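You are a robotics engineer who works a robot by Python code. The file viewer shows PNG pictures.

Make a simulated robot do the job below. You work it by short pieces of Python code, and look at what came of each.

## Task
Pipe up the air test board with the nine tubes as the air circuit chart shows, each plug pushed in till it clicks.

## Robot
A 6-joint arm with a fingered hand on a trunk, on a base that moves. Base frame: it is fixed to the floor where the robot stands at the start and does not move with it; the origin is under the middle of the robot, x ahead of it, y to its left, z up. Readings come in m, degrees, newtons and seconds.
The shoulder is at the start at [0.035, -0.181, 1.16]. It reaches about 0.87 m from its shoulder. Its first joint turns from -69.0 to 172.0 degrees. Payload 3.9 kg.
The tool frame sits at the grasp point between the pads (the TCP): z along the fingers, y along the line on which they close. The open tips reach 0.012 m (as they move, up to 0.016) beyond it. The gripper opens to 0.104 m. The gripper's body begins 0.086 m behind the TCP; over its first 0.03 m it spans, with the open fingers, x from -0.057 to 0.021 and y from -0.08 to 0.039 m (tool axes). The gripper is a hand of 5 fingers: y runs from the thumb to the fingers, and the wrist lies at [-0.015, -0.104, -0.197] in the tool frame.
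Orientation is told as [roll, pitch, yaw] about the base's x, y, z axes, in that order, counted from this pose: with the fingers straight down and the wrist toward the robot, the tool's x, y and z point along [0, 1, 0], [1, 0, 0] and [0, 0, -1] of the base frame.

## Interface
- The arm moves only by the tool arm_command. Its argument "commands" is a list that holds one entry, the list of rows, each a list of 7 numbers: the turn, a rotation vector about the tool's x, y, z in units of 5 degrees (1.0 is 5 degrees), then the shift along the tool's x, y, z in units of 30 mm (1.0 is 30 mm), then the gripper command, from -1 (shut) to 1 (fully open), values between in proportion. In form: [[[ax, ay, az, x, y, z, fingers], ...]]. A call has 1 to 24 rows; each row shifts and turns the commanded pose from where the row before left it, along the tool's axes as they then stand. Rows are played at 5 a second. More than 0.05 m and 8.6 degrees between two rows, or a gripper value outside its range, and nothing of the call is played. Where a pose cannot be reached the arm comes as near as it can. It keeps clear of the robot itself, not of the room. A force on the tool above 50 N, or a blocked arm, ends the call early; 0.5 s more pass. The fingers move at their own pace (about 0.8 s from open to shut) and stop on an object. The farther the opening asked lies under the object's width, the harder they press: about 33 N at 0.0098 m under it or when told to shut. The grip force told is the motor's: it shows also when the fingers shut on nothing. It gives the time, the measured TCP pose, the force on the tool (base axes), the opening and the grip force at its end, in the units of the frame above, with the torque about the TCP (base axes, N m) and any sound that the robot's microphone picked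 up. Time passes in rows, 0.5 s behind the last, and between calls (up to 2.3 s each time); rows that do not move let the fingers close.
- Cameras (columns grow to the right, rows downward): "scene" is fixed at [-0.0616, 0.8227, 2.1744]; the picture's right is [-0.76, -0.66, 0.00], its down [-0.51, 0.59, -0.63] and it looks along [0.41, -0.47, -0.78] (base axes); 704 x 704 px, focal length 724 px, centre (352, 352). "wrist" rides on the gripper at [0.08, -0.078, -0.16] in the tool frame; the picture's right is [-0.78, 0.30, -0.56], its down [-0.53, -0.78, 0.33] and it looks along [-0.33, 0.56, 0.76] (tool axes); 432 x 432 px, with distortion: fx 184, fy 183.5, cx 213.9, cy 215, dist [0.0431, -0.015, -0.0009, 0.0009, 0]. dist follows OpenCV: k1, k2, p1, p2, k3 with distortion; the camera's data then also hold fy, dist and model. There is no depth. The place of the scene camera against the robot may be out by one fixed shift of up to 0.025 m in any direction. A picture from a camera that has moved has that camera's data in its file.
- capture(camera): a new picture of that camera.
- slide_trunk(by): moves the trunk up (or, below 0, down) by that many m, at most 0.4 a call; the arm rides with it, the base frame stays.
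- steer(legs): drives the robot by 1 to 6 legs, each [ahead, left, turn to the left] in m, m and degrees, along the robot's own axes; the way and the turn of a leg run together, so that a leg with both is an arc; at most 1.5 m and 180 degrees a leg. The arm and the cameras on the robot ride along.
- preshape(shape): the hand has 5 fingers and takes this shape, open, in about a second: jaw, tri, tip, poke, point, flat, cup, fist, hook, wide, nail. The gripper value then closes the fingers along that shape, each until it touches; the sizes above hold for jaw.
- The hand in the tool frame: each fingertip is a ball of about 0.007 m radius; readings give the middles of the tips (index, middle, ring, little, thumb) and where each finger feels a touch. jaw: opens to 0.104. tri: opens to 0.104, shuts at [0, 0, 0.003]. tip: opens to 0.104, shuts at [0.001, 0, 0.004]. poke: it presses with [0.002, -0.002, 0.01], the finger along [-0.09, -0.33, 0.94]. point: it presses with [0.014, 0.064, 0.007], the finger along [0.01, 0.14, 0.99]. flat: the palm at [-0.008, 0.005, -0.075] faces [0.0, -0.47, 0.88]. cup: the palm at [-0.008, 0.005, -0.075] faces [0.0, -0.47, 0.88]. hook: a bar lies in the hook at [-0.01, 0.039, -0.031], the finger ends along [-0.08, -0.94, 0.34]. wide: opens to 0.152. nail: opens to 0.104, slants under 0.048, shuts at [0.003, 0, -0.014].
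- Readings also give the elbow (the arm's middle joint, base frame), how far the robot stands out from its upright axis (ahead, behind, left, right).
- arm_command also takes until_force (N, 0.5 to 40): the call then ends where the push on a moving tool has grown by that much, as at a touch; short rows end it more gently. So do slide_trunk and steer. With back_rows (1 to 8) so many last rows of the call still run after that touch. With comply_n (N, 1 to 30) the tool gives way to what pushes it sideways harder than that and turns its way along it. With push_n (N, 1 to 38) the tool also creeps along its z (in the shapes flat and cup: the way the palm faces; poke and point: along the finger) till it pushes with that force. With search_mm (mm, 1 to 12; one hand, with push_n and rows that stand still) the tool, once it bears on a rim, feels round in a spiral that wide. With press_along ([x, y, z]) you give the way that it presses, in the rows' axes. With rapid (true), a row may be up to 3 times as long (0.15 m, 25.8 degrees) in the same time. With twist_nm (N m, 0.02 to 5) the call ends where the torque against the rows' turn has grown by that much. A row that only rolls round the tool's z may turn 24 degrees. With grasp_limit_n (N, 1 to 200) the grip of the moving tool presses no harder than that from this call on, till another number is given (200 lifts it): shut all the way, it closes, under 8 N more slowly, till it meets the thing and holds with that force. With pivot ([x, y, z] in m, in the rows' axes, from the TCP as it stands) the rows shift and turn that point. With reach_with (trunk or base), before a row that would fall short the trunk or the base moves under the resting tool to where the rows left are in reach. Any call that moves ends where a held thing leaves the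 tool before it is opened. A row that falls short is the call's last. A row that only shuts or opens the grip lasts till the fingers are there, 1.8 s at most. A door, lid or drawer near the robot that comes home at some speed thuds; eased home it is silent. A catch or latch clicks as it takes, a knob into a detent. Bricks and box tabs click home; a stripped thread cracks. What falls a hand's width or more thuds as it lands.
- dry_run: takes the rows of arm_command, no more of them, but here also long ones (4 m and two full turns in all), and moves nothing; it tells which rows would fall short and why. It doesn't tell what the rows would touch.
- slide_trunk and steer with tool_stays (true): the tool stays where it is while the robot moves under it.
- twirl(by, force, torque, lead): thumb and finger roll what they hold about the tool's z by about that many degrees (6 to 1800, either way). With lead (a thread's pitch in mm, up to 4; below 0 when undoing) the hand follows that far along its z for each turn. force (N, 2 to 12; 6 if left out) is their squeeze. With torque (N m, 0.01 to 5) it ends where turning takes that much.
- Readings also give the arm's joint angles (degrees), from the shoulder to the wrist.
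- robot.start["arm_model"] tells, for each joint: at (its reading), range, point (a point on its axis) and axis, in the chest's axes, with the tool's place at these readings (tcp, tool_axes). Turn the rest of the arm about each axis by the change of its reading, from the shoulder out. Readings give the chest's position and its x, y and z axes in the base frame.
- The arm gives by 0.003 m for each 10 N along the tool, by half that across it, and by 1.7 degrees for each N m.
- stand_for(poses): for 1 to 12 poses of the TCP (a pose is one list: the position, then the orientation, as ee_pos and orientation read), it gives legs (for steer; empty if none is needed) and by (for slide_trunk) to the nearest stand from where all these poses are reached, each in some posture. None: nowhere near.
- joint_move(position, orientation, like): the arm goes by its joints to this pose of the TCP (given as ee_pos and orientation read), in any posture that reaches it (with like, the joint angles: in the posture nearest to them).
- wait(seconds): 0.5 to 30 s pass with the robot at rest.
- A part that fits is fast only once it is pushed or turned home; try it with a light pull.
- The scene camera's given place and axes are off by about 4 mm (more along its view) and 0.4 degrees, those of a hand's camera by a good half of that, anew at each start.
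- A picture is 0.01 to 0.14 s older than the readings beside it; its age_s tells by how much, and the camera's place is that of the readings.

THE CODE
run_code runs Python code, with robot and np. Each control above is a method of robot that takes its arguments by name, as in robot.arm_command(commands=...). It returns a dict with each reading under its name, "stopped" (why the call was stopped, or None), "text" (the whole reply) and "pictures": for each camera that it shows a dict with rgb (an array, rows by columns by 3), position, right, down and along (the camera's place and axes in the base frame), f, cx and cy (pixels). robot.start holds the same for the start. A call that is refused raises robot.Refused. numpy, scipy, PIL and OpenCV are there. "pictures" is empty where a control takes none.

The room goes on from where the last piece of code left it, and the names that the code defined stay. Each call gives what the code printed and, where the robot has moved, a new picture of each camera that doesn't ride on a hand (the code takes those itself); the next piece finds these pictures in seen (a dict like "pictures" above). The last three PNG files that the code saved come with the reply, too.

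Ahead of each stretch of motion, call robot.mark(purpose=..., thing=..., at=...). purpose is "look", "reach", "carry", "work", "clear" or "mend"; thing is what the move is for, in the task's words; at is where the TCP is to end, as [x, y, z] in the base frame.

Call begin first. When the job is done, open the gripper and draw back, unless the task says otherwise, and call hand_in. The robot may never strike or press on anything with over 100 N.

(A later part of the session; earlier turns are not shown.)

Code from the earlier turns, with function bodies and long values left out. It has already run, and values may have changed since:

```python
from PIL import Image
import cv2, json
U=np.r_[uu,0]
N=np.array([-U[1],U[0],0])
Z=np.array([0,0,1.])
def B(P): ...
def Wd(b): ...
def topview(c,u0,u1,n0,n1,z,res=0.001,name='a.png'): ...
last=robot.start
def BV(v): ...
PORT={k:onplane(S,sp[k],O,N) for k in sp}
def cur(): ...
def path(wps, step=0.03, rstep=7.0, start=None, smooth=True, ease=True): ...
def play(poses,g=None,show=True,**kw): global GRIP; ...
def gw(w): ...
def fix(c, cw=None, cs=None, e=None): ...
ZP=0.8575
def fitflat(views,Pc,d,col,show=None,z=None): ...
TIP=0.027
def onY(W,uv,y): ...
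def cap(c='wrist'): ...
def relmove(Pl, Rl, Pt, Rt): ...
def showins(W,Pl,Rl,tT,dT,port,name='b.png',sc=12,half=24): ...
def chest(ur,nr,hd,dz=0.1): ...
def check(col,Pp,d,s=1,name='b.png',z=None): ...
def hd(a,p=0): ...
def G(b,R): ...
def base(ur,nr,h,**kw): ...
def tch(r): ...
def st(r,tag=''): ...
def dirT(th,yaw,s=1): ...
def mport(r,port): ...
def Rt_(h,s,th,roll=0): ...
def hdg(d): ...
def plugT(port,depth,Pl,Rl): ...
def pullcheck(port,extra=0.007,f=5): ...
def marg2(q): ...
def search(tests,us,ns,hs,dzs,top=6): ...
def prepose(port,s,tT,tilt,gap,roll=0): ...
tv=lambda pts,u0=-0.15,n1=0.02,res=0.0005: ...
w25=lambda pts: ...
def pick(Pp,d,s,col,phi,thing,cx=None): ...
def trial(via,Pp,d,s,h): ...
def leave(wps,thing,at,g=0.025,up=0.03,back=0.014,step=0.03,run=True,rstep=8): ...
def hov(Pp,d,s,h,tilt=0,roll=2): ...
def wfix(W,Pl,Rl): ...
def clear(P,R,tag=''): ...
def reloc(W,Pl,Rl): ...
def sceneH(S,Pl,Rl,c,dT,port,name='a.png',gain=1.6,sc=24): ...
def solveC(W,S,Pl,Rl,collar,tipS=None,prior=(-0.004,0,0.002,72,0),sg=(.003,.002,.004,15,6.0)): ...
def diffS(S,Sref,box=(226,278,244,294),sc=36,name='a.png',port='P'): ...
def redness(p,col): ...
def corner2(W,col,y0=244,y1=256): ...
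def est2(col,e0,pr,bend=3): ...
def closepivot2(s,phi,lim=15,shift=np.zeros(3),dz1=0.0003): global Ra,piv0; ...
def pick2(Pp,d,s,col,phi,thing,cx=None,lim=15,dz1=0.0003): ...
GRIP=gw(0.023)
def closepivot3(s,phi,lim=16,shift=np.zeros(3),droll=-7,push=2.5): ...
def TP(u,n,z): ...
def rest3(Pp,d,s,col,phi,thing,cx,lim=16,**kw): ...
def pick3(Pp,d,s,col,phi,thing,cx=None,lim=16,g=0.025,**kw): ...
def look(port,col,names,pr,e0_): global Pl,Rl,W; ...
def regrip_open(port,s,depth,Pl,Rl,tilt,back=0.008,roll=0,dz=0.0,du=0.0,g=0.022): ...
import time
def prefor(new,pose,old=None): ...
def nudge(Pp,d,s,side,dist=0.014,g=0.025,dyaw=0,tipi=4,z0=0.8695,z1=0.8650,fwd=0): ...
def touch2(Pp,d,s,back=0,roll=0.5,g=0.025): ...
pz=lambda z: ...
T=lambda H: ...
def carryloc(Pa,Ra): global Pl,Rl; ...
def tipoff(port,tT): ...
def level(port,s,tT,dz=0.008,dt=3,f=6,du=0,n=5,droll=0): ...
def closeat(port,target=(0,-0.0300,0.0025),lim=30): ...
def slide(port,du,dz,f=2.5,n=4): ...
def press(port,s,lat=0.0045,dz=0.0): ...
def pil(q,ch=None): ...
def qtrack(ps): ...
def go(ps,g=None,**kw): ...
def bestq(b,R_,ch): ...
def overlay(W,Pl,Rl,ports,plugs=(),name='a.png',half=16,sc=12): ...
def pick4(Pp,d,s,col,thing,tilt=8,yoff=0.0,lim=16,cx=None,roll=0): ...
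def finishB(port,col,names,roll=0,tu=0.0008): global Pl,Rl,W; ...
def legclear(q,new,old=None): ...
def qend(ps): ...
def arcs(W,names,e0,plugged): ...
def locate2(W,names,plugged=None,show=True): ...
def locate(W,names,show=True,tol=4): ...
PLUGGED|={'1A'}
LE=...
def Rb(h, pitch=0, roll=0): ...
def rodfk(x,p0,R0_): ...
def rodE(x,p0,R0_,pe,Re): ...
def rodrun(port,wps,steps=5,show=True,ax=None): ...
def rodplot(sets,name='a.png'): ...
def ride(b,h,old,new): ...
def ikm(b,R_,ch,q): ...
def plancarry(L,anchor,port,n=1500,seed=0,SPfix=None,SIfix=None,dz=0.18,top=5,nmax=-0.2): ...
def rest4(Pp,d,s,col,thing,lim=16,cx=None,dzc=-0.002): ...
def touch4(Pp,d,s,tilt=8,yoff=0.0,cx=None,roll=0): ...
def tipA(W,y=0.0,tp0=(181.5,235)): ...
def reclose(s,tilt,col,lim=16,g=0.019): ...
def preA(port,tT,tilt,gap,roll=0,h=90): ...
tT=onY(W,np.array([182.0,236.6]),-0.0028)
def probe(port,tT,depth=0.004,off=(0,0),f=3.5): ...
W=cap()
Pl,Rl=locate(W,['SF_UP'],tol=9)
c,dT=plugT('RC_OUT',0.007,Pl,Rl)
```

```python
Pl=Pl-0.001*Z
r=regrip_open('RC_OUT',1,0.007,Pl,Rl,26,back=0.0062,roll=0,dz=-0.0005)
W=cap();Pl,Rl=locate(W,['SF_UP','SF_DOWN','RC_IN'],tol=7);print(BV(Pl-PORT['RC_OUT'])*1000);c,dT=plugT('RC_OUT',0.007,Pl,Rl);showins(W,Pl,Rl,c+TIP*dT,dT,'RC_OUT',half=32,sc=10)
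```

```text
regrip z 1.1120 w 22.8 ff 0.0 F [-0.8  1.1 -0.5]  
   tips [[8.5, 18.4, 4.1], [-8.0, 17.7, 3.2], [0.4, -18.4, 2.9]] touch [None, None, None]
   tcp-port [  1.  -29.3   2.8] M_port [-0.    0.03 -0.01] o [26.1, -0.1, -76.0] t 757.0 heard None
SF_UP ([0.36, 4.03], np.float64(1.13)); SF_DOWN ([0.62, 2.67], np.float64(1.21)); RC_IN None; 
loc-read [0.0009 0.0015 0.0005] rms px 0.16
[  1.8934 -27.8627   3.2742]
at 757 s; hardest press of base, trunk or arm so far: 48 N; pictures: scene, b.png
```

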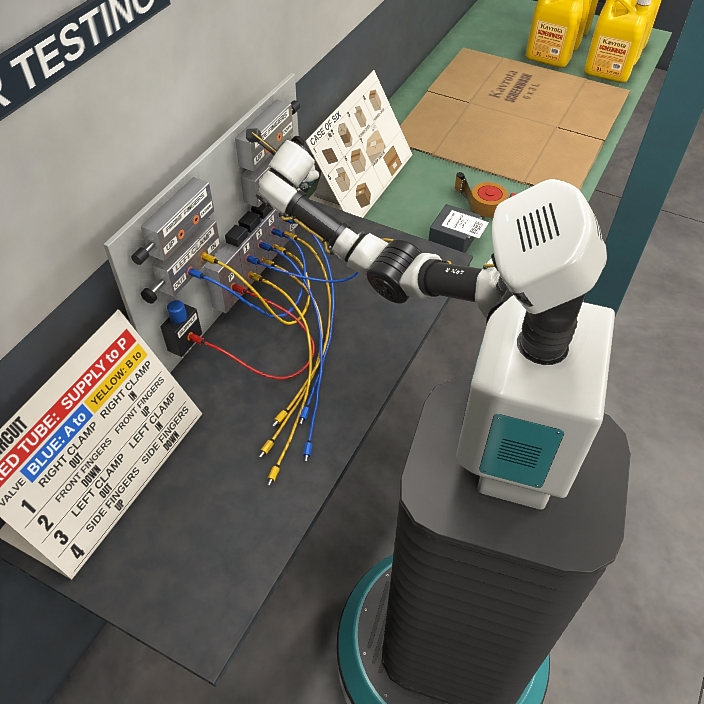

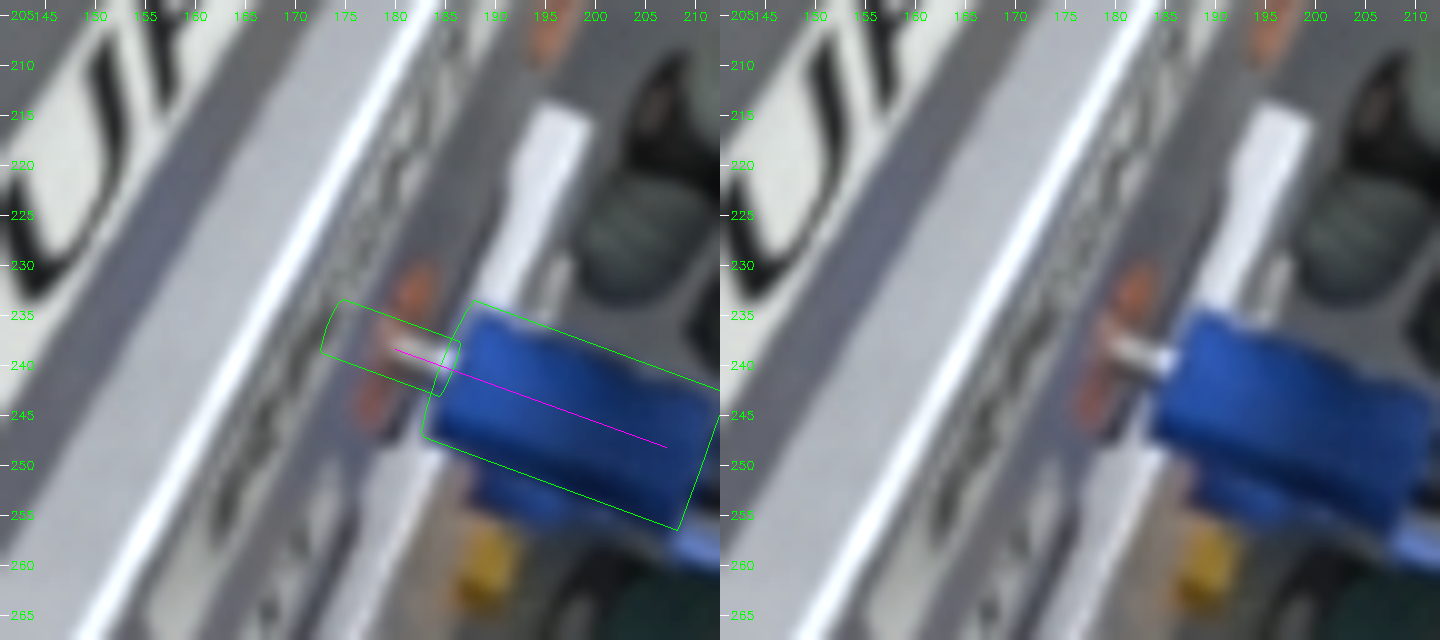

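```python
r=closeat('RC_OUT',(-0.0003,-0.0292,0.0022))
r=press('RC_OUT',1)
W=cap();Pl,Rl=locate(W,['SF_UP','SF_DOWN'],tol=7);c,dT=plugT('RC_OUT',0.013,Pl,Rl);showins(W,Pl,Rl,c+TIP*dT,dT,'RC_OUT',half=32,sc=10)
```

```text
close z 1.1121 w 10.6 ff 21.1 F [ 0.7 -1.3 -0.1]  
   tips [[7.8, 11.7, 3.6], [-9.0, 10.3, 3.0], [0.8, -13.0, 3.2]] touch [[0.1, -4.1, 1.4], [3.2, -2.4, 0.5], [-0.4, 4.0, -0.3]]
   tcp-port [ -2.5 -31.    2.9] M_port [ 0.01 -0.01  0.01] o [26.1, 0.0, -76.0] t 758.2 heard None
home z 1.1118 w 7.5 ff 30.4 F [ -0.7 -16.1   0.7]  snap
   tips [[6.0, 13.9, 5.0], [-13.4, 5.9, 2.7], [-1.9, -9.3, 2.1]] touch [[-0.1, -3.9, -0.9], [2.4, -0.7, -2.7], [1.0, 4.8, -0.6]]
   tcp-port [ -3.4 -23.2   2.6] M_port [ 0.04  0.05 -0.13] o [25.7, -0.1, -76.5] t 760.2 heard snap
SF_UP ([2.88, 2.66], np.float64(1.08)); SF_DOWN ([3.0, 1.09], np.float64(1.19)); 
loc-read [0.0006 0.0019 0.0001] rms px 0.31
at 760 s; hardest press of base, trunk or arm so far: 48 N; pictures: scene, b.png
```

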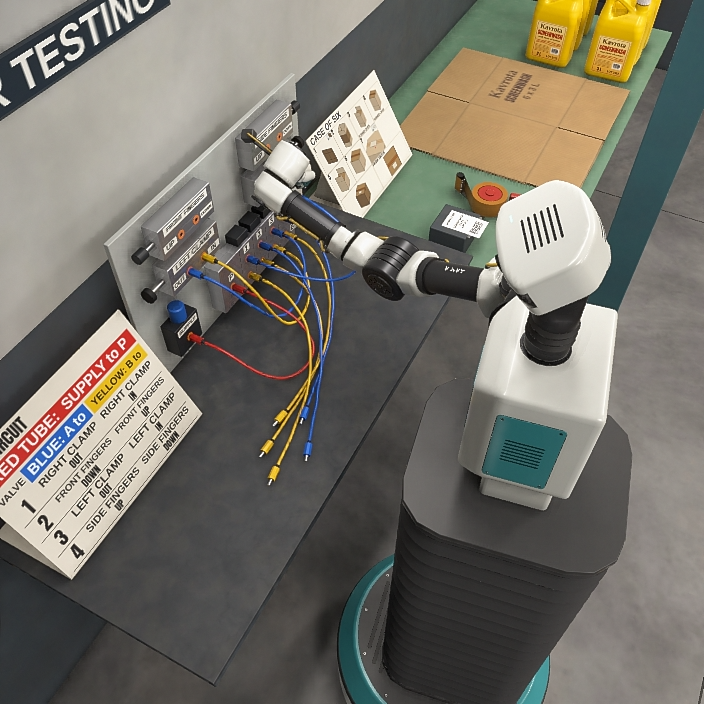

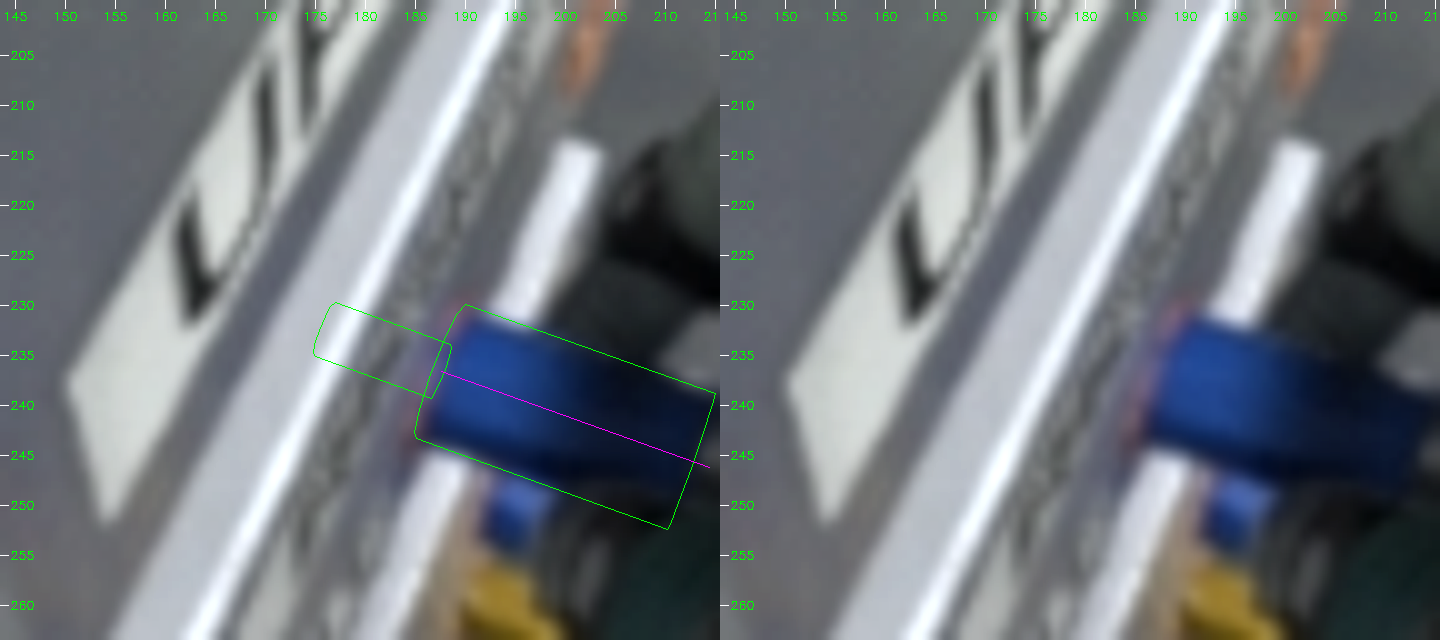

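```python
r=pullcheck('RC_OUT',extra=0.005);PLUGGED|={'RC_OUT'}
S=cap('scene');topview(fix(S),-0.46,-0.1,-0.42,-0.18,ZP,0.00035,'b.png')
u,n_,h=LE['b3']
t={'p':((u,n_,ZP),Rt_(h,1,6)),'h':((u,n_,1.0),Rt_(h-10,1,12)),'m1':((-.27,-.27,1.1),Rt_(150,1,22)),'m2':((-.19,-.15,1.19),Rt_(110,1,22)),'a':((-.145,-.03,1.21),Rt_(90,1,20)),'b':((-.145,-.015,1.21),Rt_(90,1,26))}
o=search(t,[-.5,-.55,-.6,-.65,-.7],[-.72,-.75,-.78,-.81],[5,10,15,20,25,30],[0.18],top=10)
```

```text
pull z 1.1071 w 2.9 ff 29.7 F [ 3.7 -4.7 -0.2]  
   tips [[12.9, 14.3, 4.5], [-8.7, 2.2, 1.1], [1.5, -6.3, 1.2]] touch [[1.4, -3.2, 0.0], [3.3, 0.8, -4.9], [0.1, 3.7, -1.8]]
   tcp-port [ -5.2 -27.7  -2.1] M_port [ 0.06 -0.   -0.17] o [25.7, 0.0, -76.5] t 761.4 heard None
['p', 'h', 'm1', 'm2', 'a', 'b']
(np.float64(5.4), -0.5, -0.75, 5, 0.18, [19, 5, 8, 5, 8, 10])
(np.float64(3.2), -0.55, -0.75, 5, 0.18, [26, 6, 8, 7, 3, 6])
(np.float64(3.0), -0.5, -0.78, 15, 0.18, [25, 4, 5, 3, 8, 11])
(np.float64(2.1), -0.5, -0.75, 10, 0.18, [22, 2, 3, 2, 17, 19])
(np.float64(1.2), -0.55, -0.72, 5, 0.18, [21, 1, 1, 2, 20, 23])
(np.float64(0.1), -0.5, -0.72, 5, 0.18, [19, 0, 2, 1, 16, 20])
at 762 s; hardest press of base, trunk or arm so far: 48 N; pictures: scene, b.png
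```

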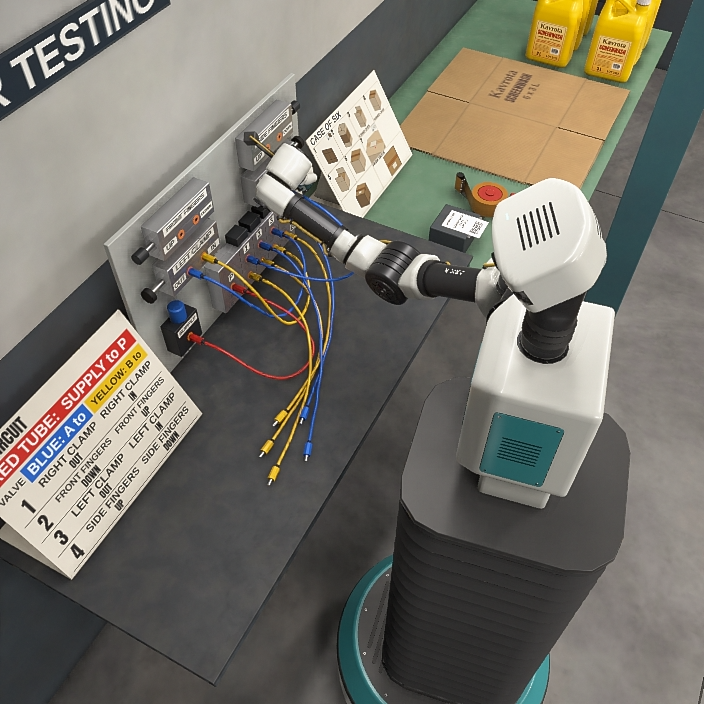

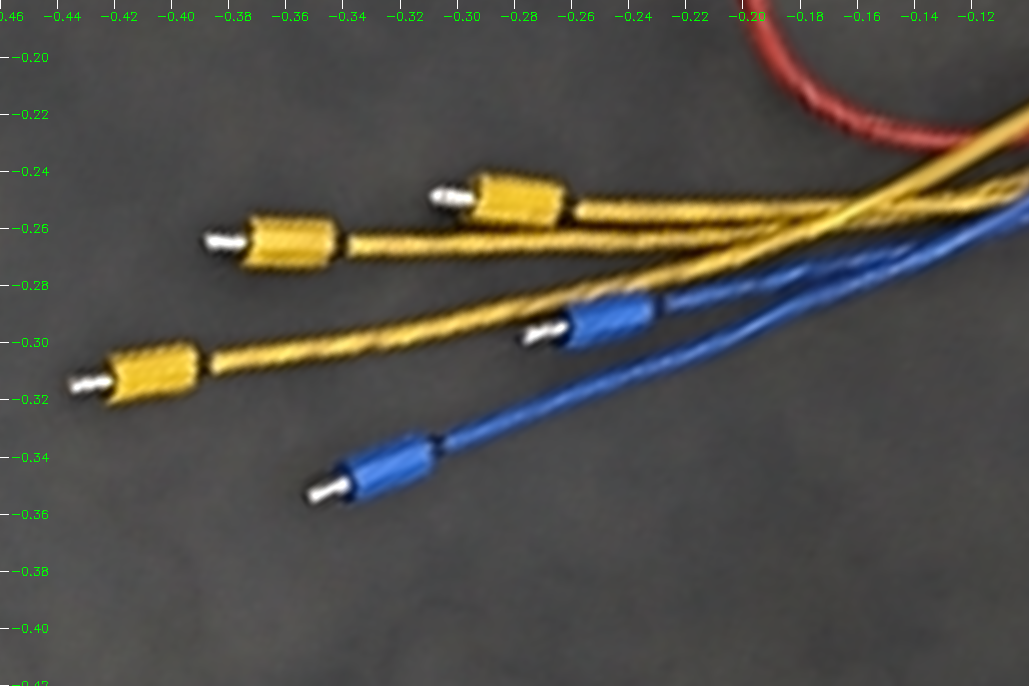

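```python
def repull(port,s,tilt=26):
    global W
    r=last;P,R=cur();F=BV(np.array(r['wrist_force']));v=(U*F[0]*0.0008+N*F[1]*0.00052+Z*F[2]*0.0005)*(np.linalg.norm(F)>2.5)
    T_=PORT[port]-0.0205*N+0.003*Z+(cur()[0]-Pl)*0;T_=T_-OFFS
    r=play([(P+v,R),(T_+v-0.002*N,R),(T_+v,R)],gw(0.022),show=False);st(r,'open');mport(r,port)
    P,R=cur();r=play([(T_,R)]*2,[GRIP,-1],grasp_limit_n=25,show=False);st(r,'close');mport(r,port)
    return pullcheck(port,extra=0.006)
OFFS=0.0008*U+0.0017*N
r=repull('RC_OUT',1)
W=cap();Pl,Rl=locate(W,['SF_UP','SF_DOWN'],tol=7);c,dT=plugT('RC_OUT',0.013,Pl,Rl);showins(W,Pl,Rl,c+TIP*dT,dT,'RC_OUT',half=32,sc=10)
```

```text
open z 1.1173 w 23.3 ff 0.1 F [-0.4  0.1 -0.7]  
   tips [[8.2, 18.1, 3.8], [-8.6, 19.5, 3.4], [-0.3, -20.0, 3.4]] touch [None, None, None]
   tcp-port [ -0.2 -23.6   8.1] M_port [ 0.04 -0.01 -0.01] o [26.3, 0.0, -76.1] t 762.7 heard None
close z 1.1087 w 6.7 ff 24.3 F [ 0.6 -3.2 -0.1]  
   tips [[9.3, 11.0, 3.9], [-6.8, 6.3, 2.0], [-0.1, -10.2, 2.1]] touch [[1.3, -3.0, -0.4], [1.2, 0.0, -4.1], [1.1, 5.8, -1.6]]
   tcp-port [ -0.9 -22.7  -0.5] M_port [ 0.08  0.04 -0.08] o [25.9, 0.2, -76.1] t 764.2 heard None
pull z 1.1058 w 0.0 ff 25.0 F [-1.8  2.6 -5. ]  
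   tips [[16.3, 9.9, 4.9], [-9.9, -6.1, -2.0], [1.8, -8.3, 3.4]] touch [[-0.9, -2.6, -1.5], None, [2.2, 3.6, -6.1]]
   tcp-port [  0.5 -29.6  -3.4] M_port [ 0.01  0.   -0.34] o [26.0, 0.1, -76.3] t 765.7 heard None
SF_UP ([2.05, 1.92], np.float64(1.14)); SF_DOWN ([2.09, 0.93], np.float64(1.2)); 
loc-read [ 0.0013  0.003  -0.0002] rms px 0.22
at 766 s; hardest press of base, trunk or arm so far: 48 N; pictures: scene, b.png
```

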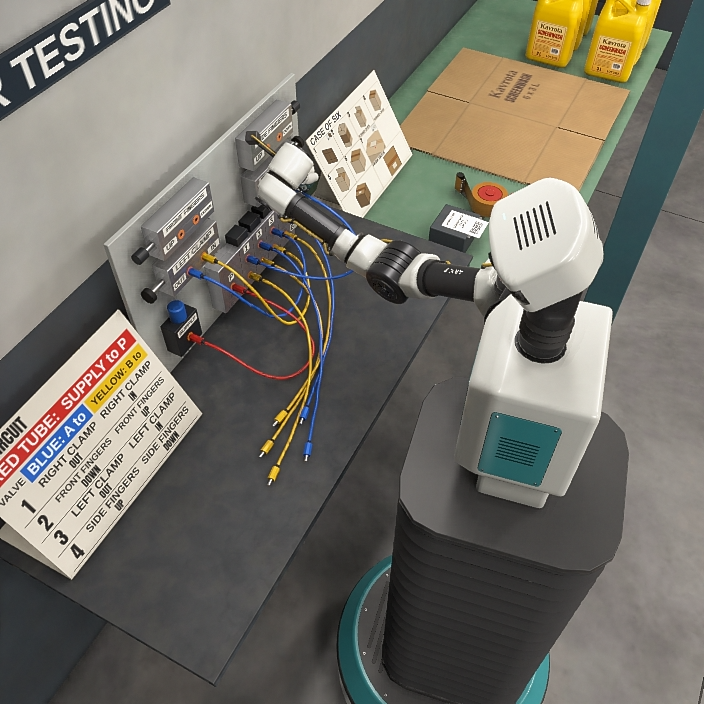

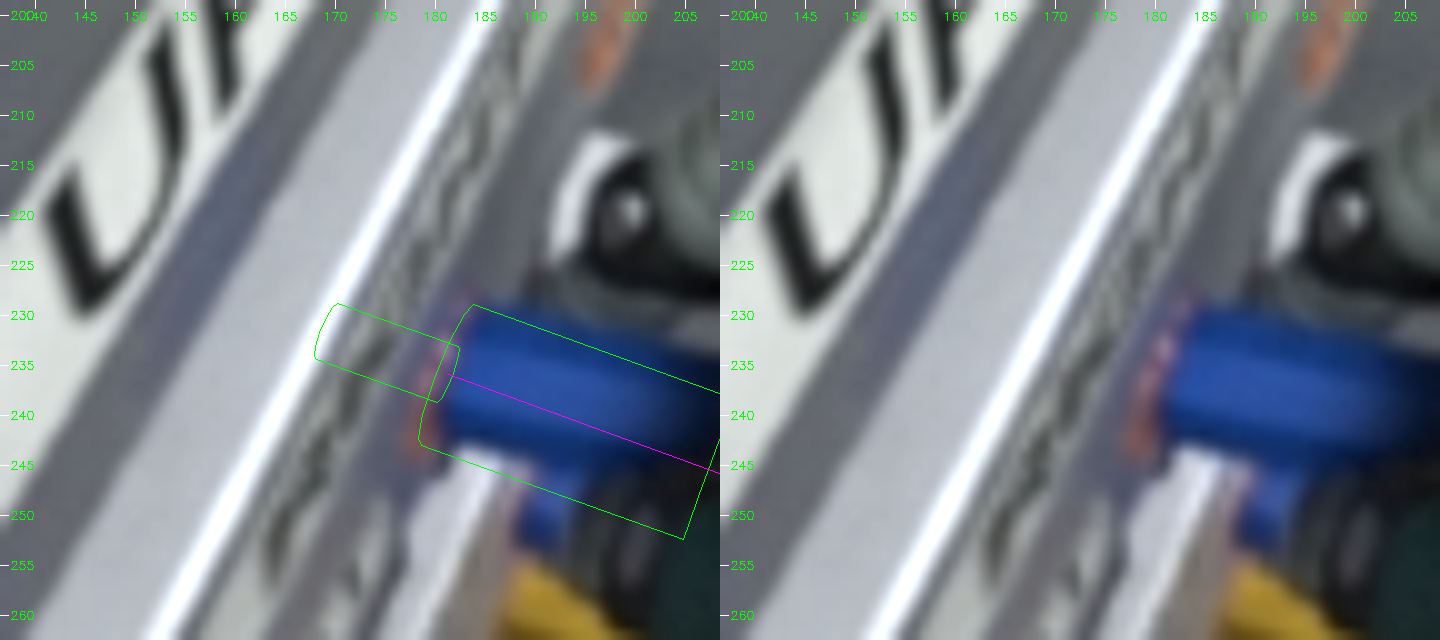

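```python
P,R=cur();v=-0.0014*U-0.0025*Z+0.001*N
robot.mark(purpose='clear',thing='blue plug in RIGHT CLAMP OUT',at=P.tolist())
r=play([(P+v,R)]*2,gw(0.025),show=False);st(r,'open');mport(r,'RC_OUT')
W=cap();Pl,Rl=locate(W,['SF_UP','SF_DOWN'],tol=7);c,dT=plugT('RC_OUT',0.013,Pl,Rl);showins(W,Pl,Rl,c+TIP*dT,dT,'RC_OUT',half=32,sc=10)
LE['b3']=(-.324,-.3445,201)
g=plancarry(LE['b3'],'2A','FF_DOWN',n=7000,top=6,nmax=-0.17)
```

```text
open z 1.1079 w 26.4 ff 0.1 F [-0.4  0.2  0.4]  
   tips [[8.7, 20.2, 4.5], [-9.3, 20.5, 4.1], [-0.8, -20.9, 3.6]] touch [None, None, None]
   tcp-port [ -1.  -28.4  -1.3] M_port [-0.02 -0.04  0.01] o [26.3, 0.0, -76.0] t 767.5 heard None
SF_UP ([1.9, 1.64], np.float64(1.14)); SF_DOWN ([2.0, 0.7], np.float64(1.19)); 
loc-read [0.0011 0.0009 0.0004] rms px 0.2
172 136
4.22 SP [-0.555 -0.859 11.265] SI [-0.599 -0.727  4.945] pre [-0.286 -0.302  1.03 ] 166 24 post [-0.27  -0.203  1.03 ] 160 m 10.6
4.38 SP [-0.514 -0.804  6.062] SI [-0.599 -0.727  4.945] pre [-0.309 -0.334  1.026] 192 29 post [-0.386 -0.262  1.026] 191 m 10.5
4.40 SP [-0.57  -0.789  9.3  ] SI [-0.521 -0.735  4.443] pre [-0.335 -0.281  1.002] 166 23 post [-0.244 -0.249  1.002] 161 m 8.0
4.47 SP [-0.532 -0.791  3.039] SI [-0.604 -0.727  6.039] pre [-0.202 -0.263  1.067] 150 19 post [-0.303 -0.182  1.067] 153 m 10.2
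4.53 SP [-0.38  -0.891 34.289] SI [-0.608 -0.737  8.794] pre [-0.289 -0.241  1.031] 159 19 post [-0.246 -0.189  1.031] 133 m 10.4
4.54 SP [-0.429 -0.811 27.972] SI [-0.596 -0.732  9.421] pre [-0.314 -0.233  1.044] 164 22 post [-0.303 -0.221  1.044] 145 m 8.3
at 768 s; hardest press of base, trunk or arm so far: 48 N; pictures: scene, b.png
```

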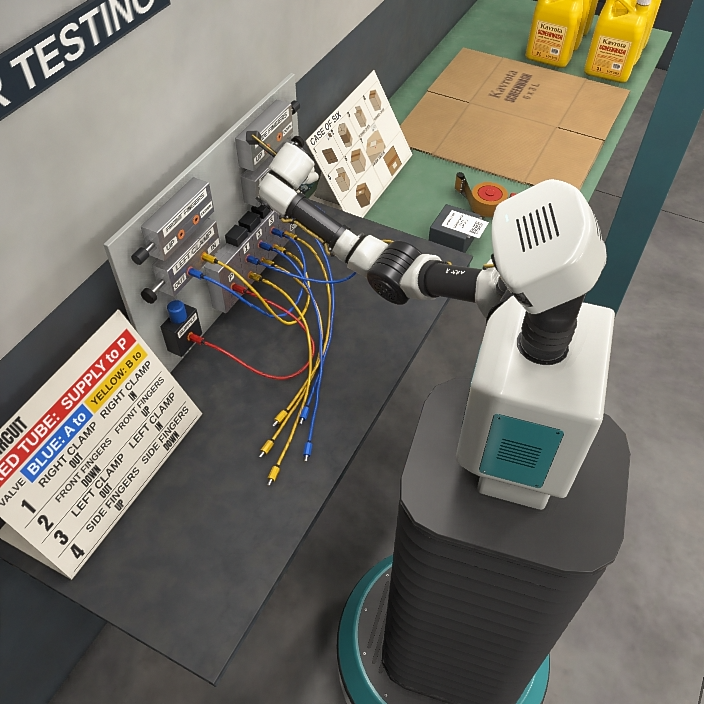

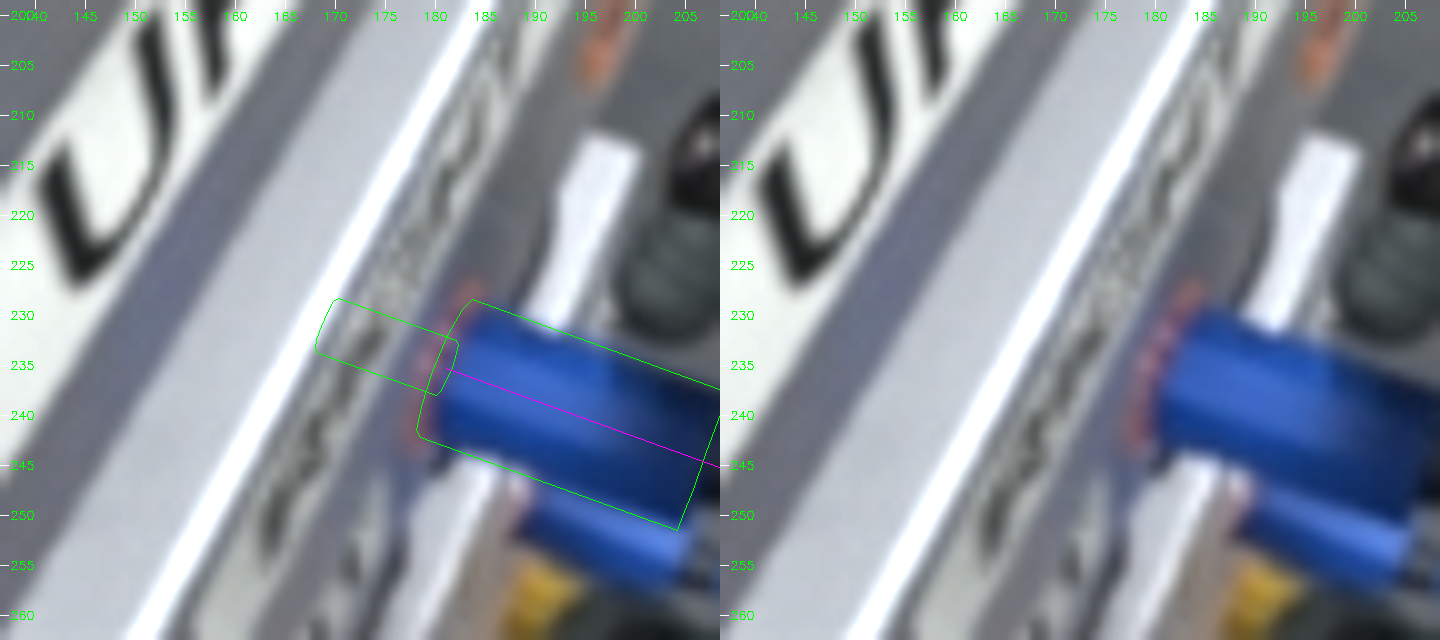

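```python
def plansingle(L,port,n=1500,seed=1,Sfix=None,dz=0.18,top=4):
    rng=np.random.default_rng(seed);u,nn,h=L;pu,_,pz=B(PORT[port]);Ss=[];good=[]
    for i in range(500):
        s_=np.array([pu+rng.uniform(-.55,-.28),rng.uniform(-.8,-.72),rng.uniform(-5,30)]) if Sfix is None else np.array(Sfix);ch=chest(*s_,dz)
        m,q=bestq((u,nn,ZP),Rt_(h,1,6),ch)
        if m<14: continue
        m1,q1=bestq((pu,-.03,pz),Rt_(90,1,19),ch)
        if m1<9: continue
        m2=ikm((pu,-.015,pz),Rt_(90,1,25),ch,q1)[0]
        if m2>9: Ss.append((s_,q,min(m1,m2)))
        if Sfix is not None: break
    print(len(Ss))
    for i in range(n):
        s_,q,mm=Ss[rng.integers(len(Ss))];ch=chest(*s_,dz)
        W0=np.array([u,nn,ZP,h,6]);W3=np.array([pu,-.075,pz,92,22])
        W1=np.array([u+rng.uniform(-.02,.07),nn+rng.uniform(0,.1),rng.uniform(.95,1.03),h-rng.uniform(5,45),rng.uniform(12,32)])
        W2=np.array([pu+rng.uniform(-.14,-.02),rng.uniform(-.22,-.14),rng.uniform(1.12,1.19),rng.uniform(105,150),rng.uniform(18,36)])
        ms=[mm]
        for A_,B_ in ((W0,W1),(W1,W2),(W2,W3)):
            for a in (.5,1):
                w=A_+(B_-A_)*a;m,q=ikm(tuple(w[:3]),Rt_(w[3],1,w[4]),ch,q);ms.append(m)
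                if m<3: break
            if m<3: break
        if min(ms)<3: continue
        good.append((-min(ms)+((W1[3]-(h-20))/20)**2+((W2[3]-122)/15)**2+((W1[4]-20)/12)**2+((W2[4]-24)/12)**2,s_,W1,W2,ms))
    good.sort(key=lambda g:g[0])
    for g in good[:top]: print(round(g[0],1),np.round(g[1],3),np.round(g[2],3),np.round(g[3],3),np.round(g[4]))
    return good
t0=time.time();g1=plansingle(LE['b3'],'FF_DOWN',n=2500);print(time.time()-t0)
```

```text
114
-11.3 [-0.559 -0.726  3.148] [ -0.34   -0.268   0.986 172.134  13.099] [ -0.207  -0.159   1.15  131.659  29.14 ] [12. 18. 16. 19. 20. 13. 14.]
-11.0 [-0.537 -0.741  6.759] [ -0.32   -0.323   0.96  184.952  18.418] [ -0.2    -0.147   1.137 130.564  31.072] [12. 17. 12. 17. 25. 14. 13.]
-10.9 [-0.562 -0.722  4.991] [ -0.312  -0.272   0.97  191.828  12.671] [ -0.192  -0.161   1.139 120.98   29.984] [17. 19. 19. 19. 20. 12. 13.]
-10.8 [-0.566 -0.726  3.872] [ -0.307  -0.277   0.967 157.555  20.333] [ -0.193  -0.15    1.161 122.184  29.744] [12. 19. 16. 19. 17. 13. 14.]
35.72468113899231
at 768 s; hardest press of base, trunk or arm so far: 48 N; pictures: none, as the robot has not moved
```

```python
NEW=(-.56,-.727,4.5)
u,n_,h=LE['b3'];Pp=Wd([u,n_,ZP]);d=hd(h)
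ph=prefor(NEW,hov(Pp,d,1,0.10,12));print(B(ph[0]))
wps=[G((.085,-.11,1.14),Rt_(103,1,26)),G((-.03,-.2,1.08),Rt_(140,1,24)),G((-.11,-.28,1.0),Rt_(180,1,16)),ph]
r=leave(wps,'blue free plug of the tube from 2A',Pp)
if r and not r['stopped']:
    base(*NEW);print(B(cur()[0]))
    W=cap();topview(fix(W),-0.46,-0.22,-0.42,-0.25,ZP,0.00025,'b.png');Pp,d=fitflat([W],Pp,d,'b',show='a.png');print(B(Pp),hdg(d))
```

```text
[-0.1375 -0.3251  0.9614]
21 rows; margins [29, 29, 31, 26, 21, 18, 18, 19, 21, 24, 22, 19, 17, 15, 14, 13, 13, 13, 13, 13, 14] q2 min 25 err 0.1
t 772.9 B [-0.1386 -0.3249  0.9622] o [12.2, 1.6, 40.1] F(u,n,z) [0.1 0.3 0.7] w 0.0261 ff 0.1 q [-14  42 130  46 -70  14] | stop: None {"joints allow a turn about the tool's z of": [50.0, -90.0], 'hardest press of base, trunk or arm so far': '48 N', 'stops so far': 1}
t 779.1 B [-0.3149 -0.343   0.9612] o [12.1, 1.6, 34.9] F(u,n,z) [0.3 0.1 1. ] w 0.0261 ff 0.1 q [-14  41 130  46 -70  14] | stop: stopped in leg 1: the robot was blocked (the scanner: something stands in the base's way); the commanded pose is now the measured one {'hardest press of base, trunk or arm so far': '48 N', 'stops so far': 2, 'stopped in leg 1': "the robot was blocked (the scanner: something stands in the base's way); the commanded pose is now the measured one"}
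stand [-0.5476 -0.7273  4.9323]
[-0.3149 -0.343   0.9612]
[-0.3236 -0.3424  0.8575] -159.3886486502382
at 779 s; hardest press of base, trunk or arm so far: 48 N; pictures: scene, b.png, a.png
```

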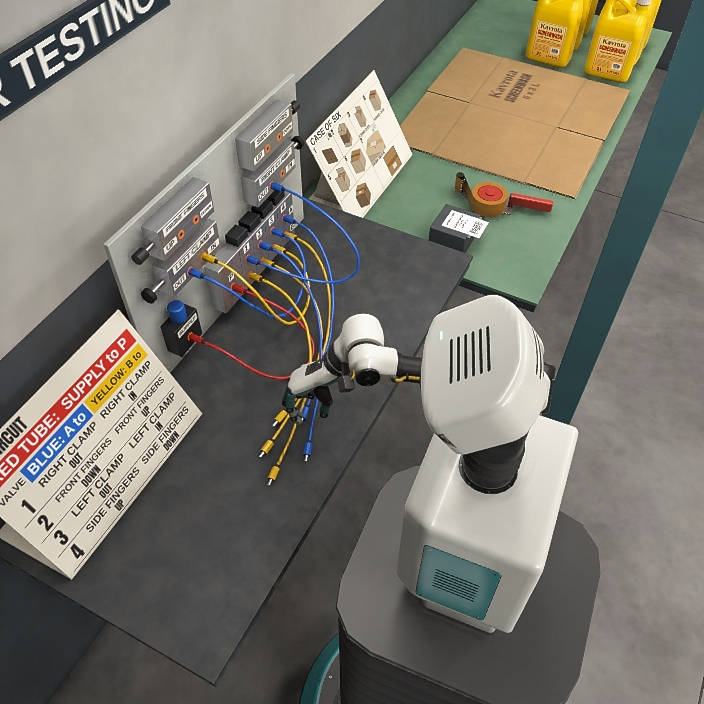

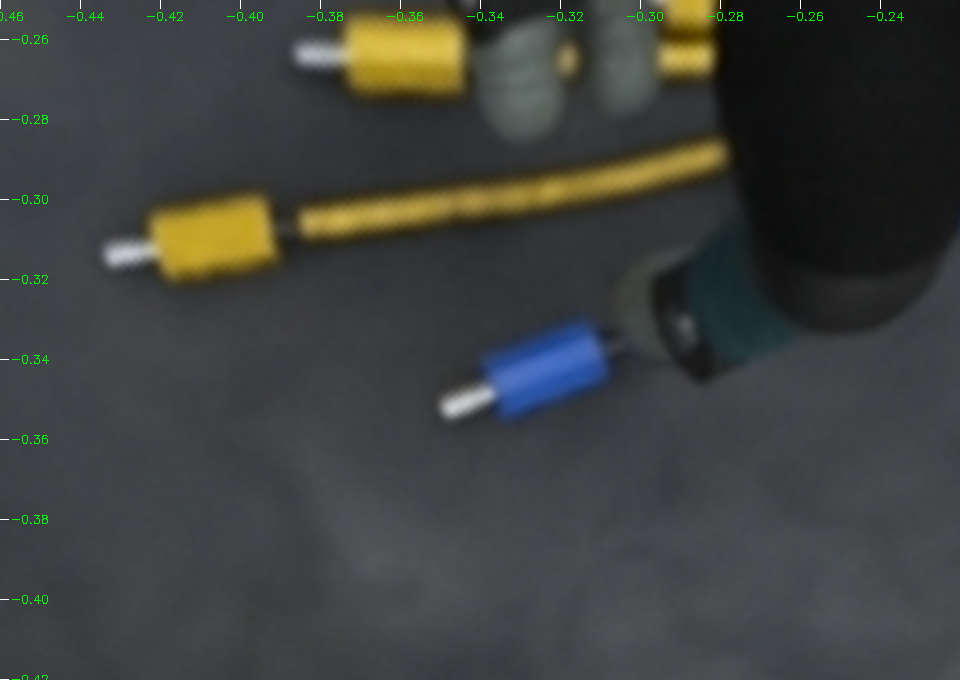

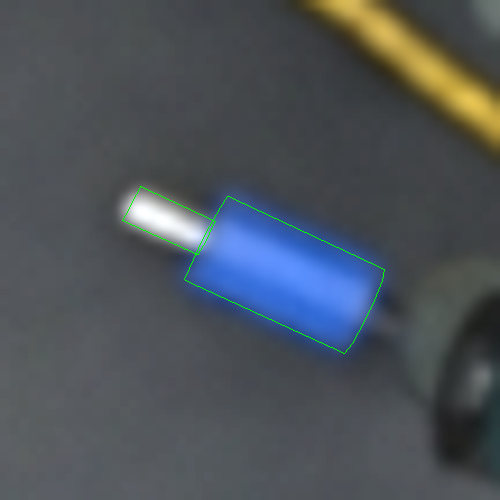

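```python
d=hd(201)
r=go(path([hov(Pp,d,1,0.05,8,1),hov(Pp,d,1,0.016,6,0)],step=0.03),gw(0.025))
W,P_,d_=check('b',Pp,d,1,'c.png');print(B(P_),hdg(d_))
assert np.linalg.norm(P_-Pp)<0.005
Pp=P_;d=hd(201)
touch4(Pp-0.0008*d,d,1,tilt=6)
Ws=rest4(Pp,d,1,'b','blue free plug of the tube from 2A',cx=-0.0003)
for Wx in Ws: tipA(Wx)
```

```text
t 780.2 B [-0.3228 -0.3415  0.8769] o [5.9, 0.0, 34.9] F(u,n,z) [-1.  -0.4 -0.2] w 0.0261 ff 0.1 q [-14  21 120  30 -68  -4] | stop: None {"joints allow a turn about the tool's z of": [30.0, -90.0], 'hardest press of base, trunk or arm so far': '48 N', 'stops so far': 2}
   plug vs pinch: fwd 0.0001 y 0.0006 up -0.0167 yaw 0.0
[-0.3241 -0.3424  0.8575] -158.91014152007796
touch z 0.8640 w 26.5 ff 0.0 F [-0.3 -0.2  0.9] stopped in row 4: the force on the tool changed by 
   tips [[8.7, 20.2, 4.5], [-8.0, 17.7, 3.8], [-0.8, -20.9, 3.6]] touch [None, [-5.4, -1.3, 8.2], None]
   in hand c [0.3 0.9 5.6] theta 5.9 yaw 2.7 world pitch -0.0
close z 0.8629 w 8.5 ff 4.4 F [0.8 0.1 3.9]  
   tips [[8.8, 10.9, 4.9], [-7.4, 11.9, 4.3], [0.2, -14.7, 2.8]] touch [[0.6, -6.2, -0.2], [-3.6, -4.3, 4.9], [-0.2, 5.1, 0.6]]
firm z 0.8674 w 5.9 ff 16.0 F [-0.3 -0.1 -0.3]  
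   tips [[9.1, 9.9, 5.0], [-8.4, 10.9, 4.3], [-0.3, -13.9, 3.4]] touch [[-1.4, -4.4, 0.7], [0.6, -5.0, -1.2], [0.6, 5.0, 0.2]]
   stem [180.54 232.29] 28.7 [28.6  0.   5.9]
   stem [178.69 236.44] 27.3 [25.4  0.  16.6]
   stem [178.59 236.02] 25.7 [26.   0.  15.9]
at 784 s; hardest press of base, trunk or arm so far: 48 N; pictures: scene, c.png, a.png, b.png
```

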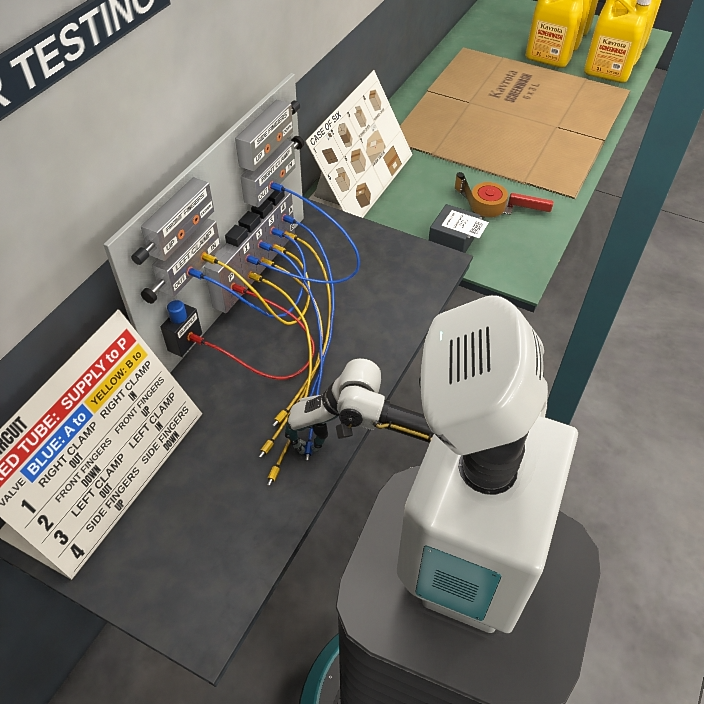

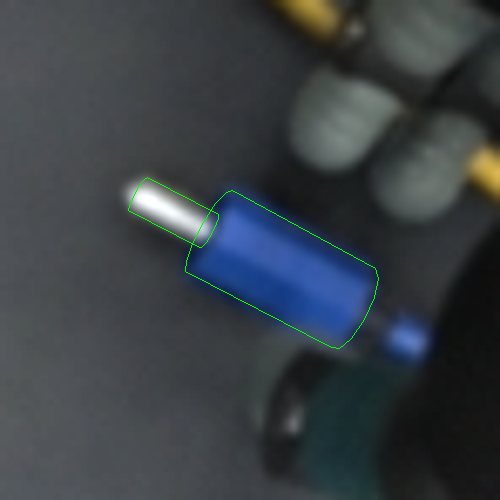

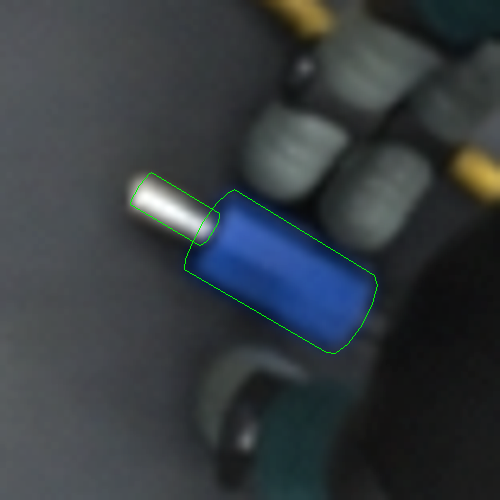

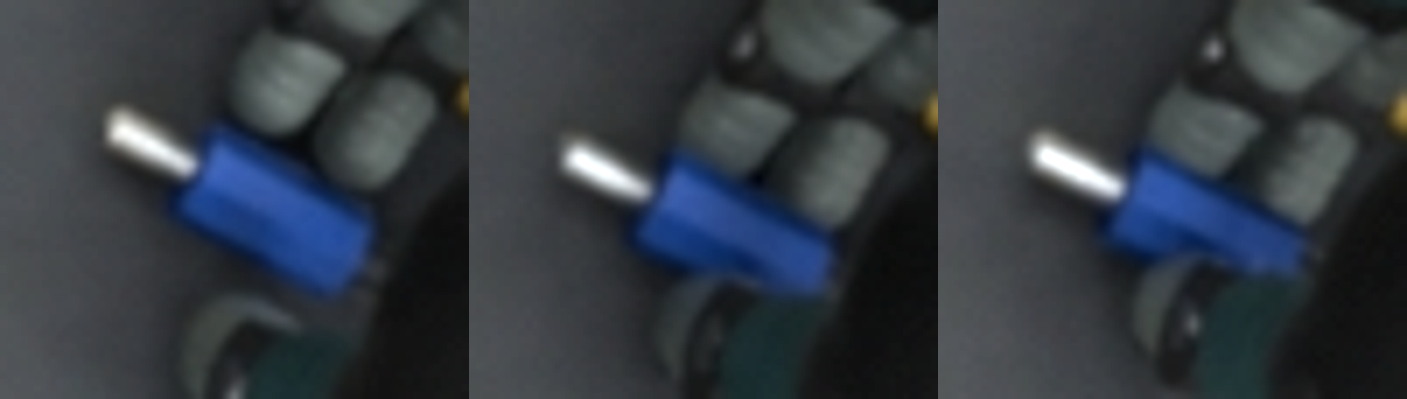

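```python
robot.mark(purpose='carry',thing='blue plug to FRONT FINGERS DOWN',at=(PORT['FF_DOWN']-0.04*N).tolist())
tT=onY(Ws[-1],np.array([178.6,236.0]),-0.003);print(tT*1000)
pre=preA('FF_DOWN',tT,20,0.012,0,89)
wps=[G((-.322,-.335,.90),Rt_(197,1,9)),G((-.305,-.28,.985),Rt_(176,1,15)),G((-.20,-.16,1.145),Rt_(126,1,29)),(pre[0]-0.04*N-0.006*U-0.003*Z,Rt_(93,1,23)),pre]
ps=path(wps,step=0.028,rstep=6);print(len(ps),[t[2] for t in qtrack(ps)],max(t[1] for t in qtrack(ps)))
r=go(ps,-1);tch(r)
W=cap();tp,an=tipA(W,-0.003,(179.5,235.5))
Image.fromarray(cv2.resize(W['rgb'],None,fx=2,fy=2,interpolation=cv2.INTER_CUBIC)).save('a.png')
Pl,Rl=locate(W,['FF_UP','FF_DOWN'],tol=7);tT=onY(W,tp,-0.003);print(tipoff('FF_DOWN',tT));showins(W,Pl,Rl,tT,dirT(8,-3),'FF_DOWN',half=26,sc=12)
```

```text
[27.8178 -3.      9.1775]
22 [24, 21, 20, 19, 18, 18, 18, 19, 20, 21, 23, 25, 22, 19, 16, 15, 14, 14, 14, 15, 19, 22] 0.1
t 788.7 B [-0.141  -0.0401  1.2073] o [19.9, 0.0, -77.5] F(u,n,z) [-0.3 -0.4 -0.5] w 0.0058 ff 16.0 q [ 68  12  48 -31 -93  84] | stop: None {'touch': [[0.0079, 0.0067, 0.0053], [-0.0084, 0.0074, 0.0041], None, None, [0.0, -0.0084, 0.0032]], "joints allow a turn about the tool's z of": [20.0, -150.0], 'hardest press of base, trunk or arm so far': '48 N', 'stops so far': 2}
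   tips [[9.1, 9.9, 5.0], [-8.4, 10.9, 4.3], [-0.3, -13.9, 3.4]] touch [[-1.2, -3.2, 0.3], [0.0, -3.5, -0.2], [0.3, 5.5, -0.2]]
   stem [179.68 235.79] 24.7 [27.4 -3.   7.4]
FF_UP ([1.64, 0.63], np.float64(1.59)); FF_DOWN ([1.25, 0.58], np.float64(1.58)); 
loc-read [ 0.0002  0.0018 -0.0001] rms px 0.06
[ 2.3 -9.9  0.5]
at 789 s; hardest press of base, trunk or arm so far: 48 N; pictures: scene, a.png, b.png
```

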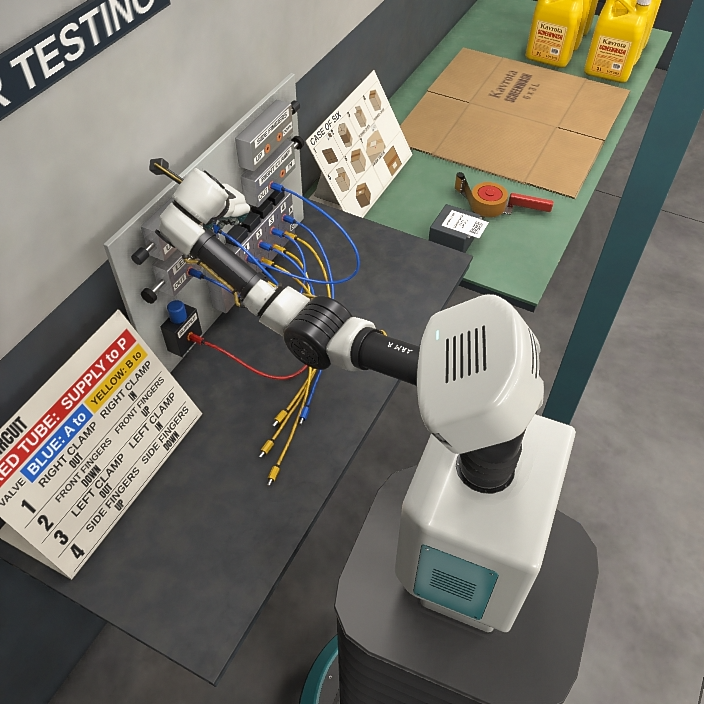

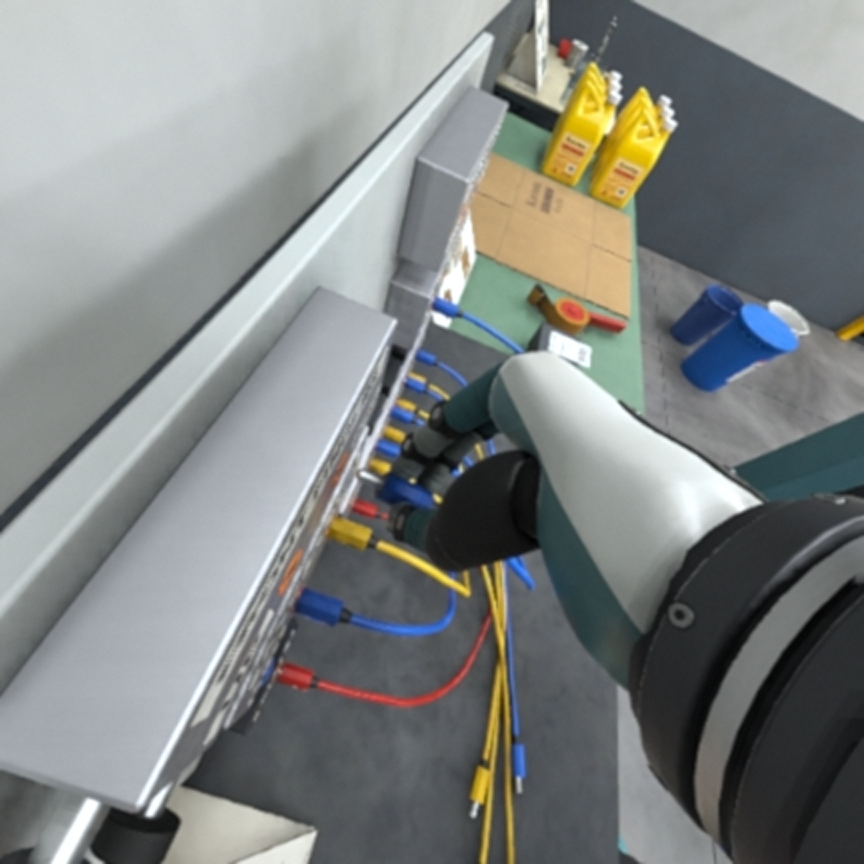

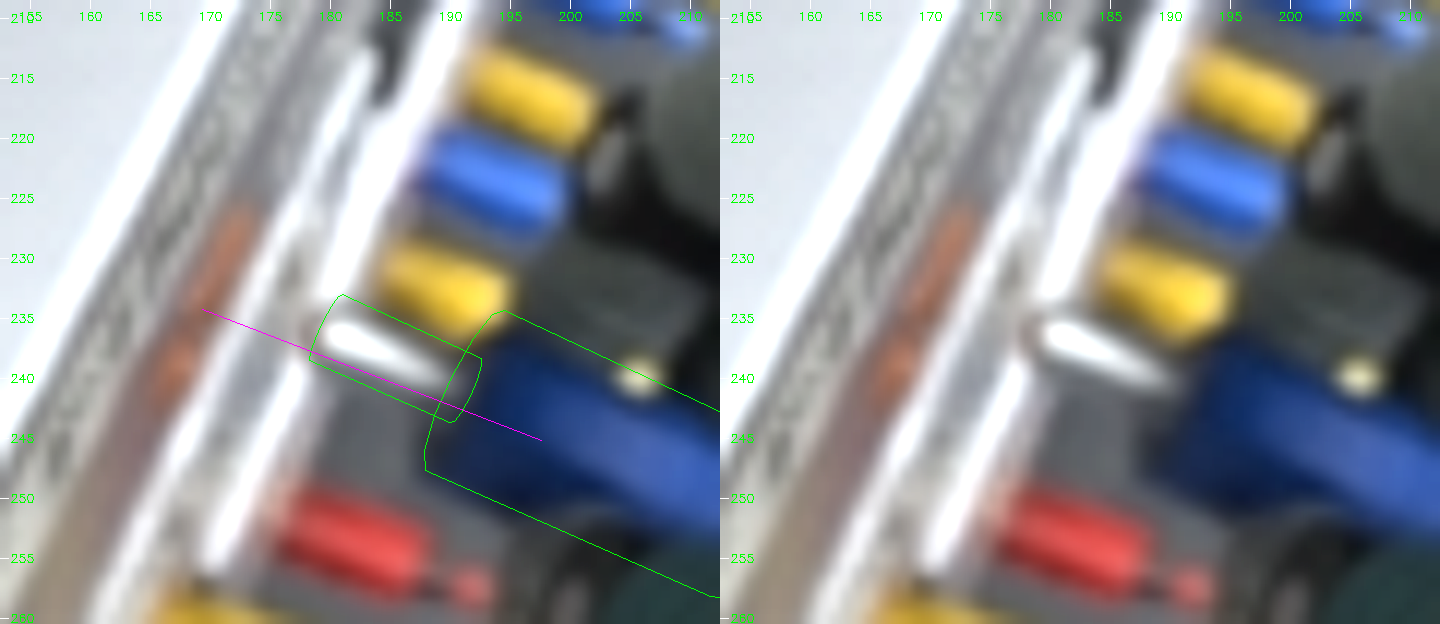

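```python
tT=onY(W,np.array([178.2,235.9]),-0.0038);print(tT*1000,tipoff('FF_DOWN',tT))
robot.mark(purpose='work',thing='blue plug into FRONT FINGERS DOWN',at=(PORT['FF_DOWN']-0.017*N).tolist())
r=probe('FF_DOWN',tT,0.004,(0.0,-0.0005))
W=cap();Pl,Rl=locate(W,['FF_UP'],tol=7);print(tipoff('FF_DOWN',tT));showins(W,Pl,Rl,tT,dirT(5,-4),'FF_DOWN',half=22,sc=14)
```

```text
[28.6473 -3.8     7.6882] [ 1.5 -8.6  0.7]
probe z 1.2058 w 5.9 ff 15.8 F [-0.4 -2.4 -0.8] stopped in row 5: the force on the tool changed by 
   tips [[8.0, 9.9, 5.4], [-9.9, 11.2, 4.5], [-0.7, -13.5, 3.3]] touch [[-0.1, -5.3, -0.2], [0.2, -3.7, 0.0], [0.1, 4.5, -0.5]]
   tip-port [ 1.3  1.5 -0.8]
   tcp-port [  4.2 -29.9  -3.3] M_port [0.01 0.04 0.01] o [19.9, 0.0, -77.4] t 790.3 heard None
FF_UP ([0.79, -0.04], np.float64(1.19)); 
loc-read [-0.0015  0.0004 -0.0003] rms px 0.05
[-0.4  0.1 -1. ]
at 790 s; hardest press of base, trunk or arm so far: 48 N; pictures: scene, b.png
```

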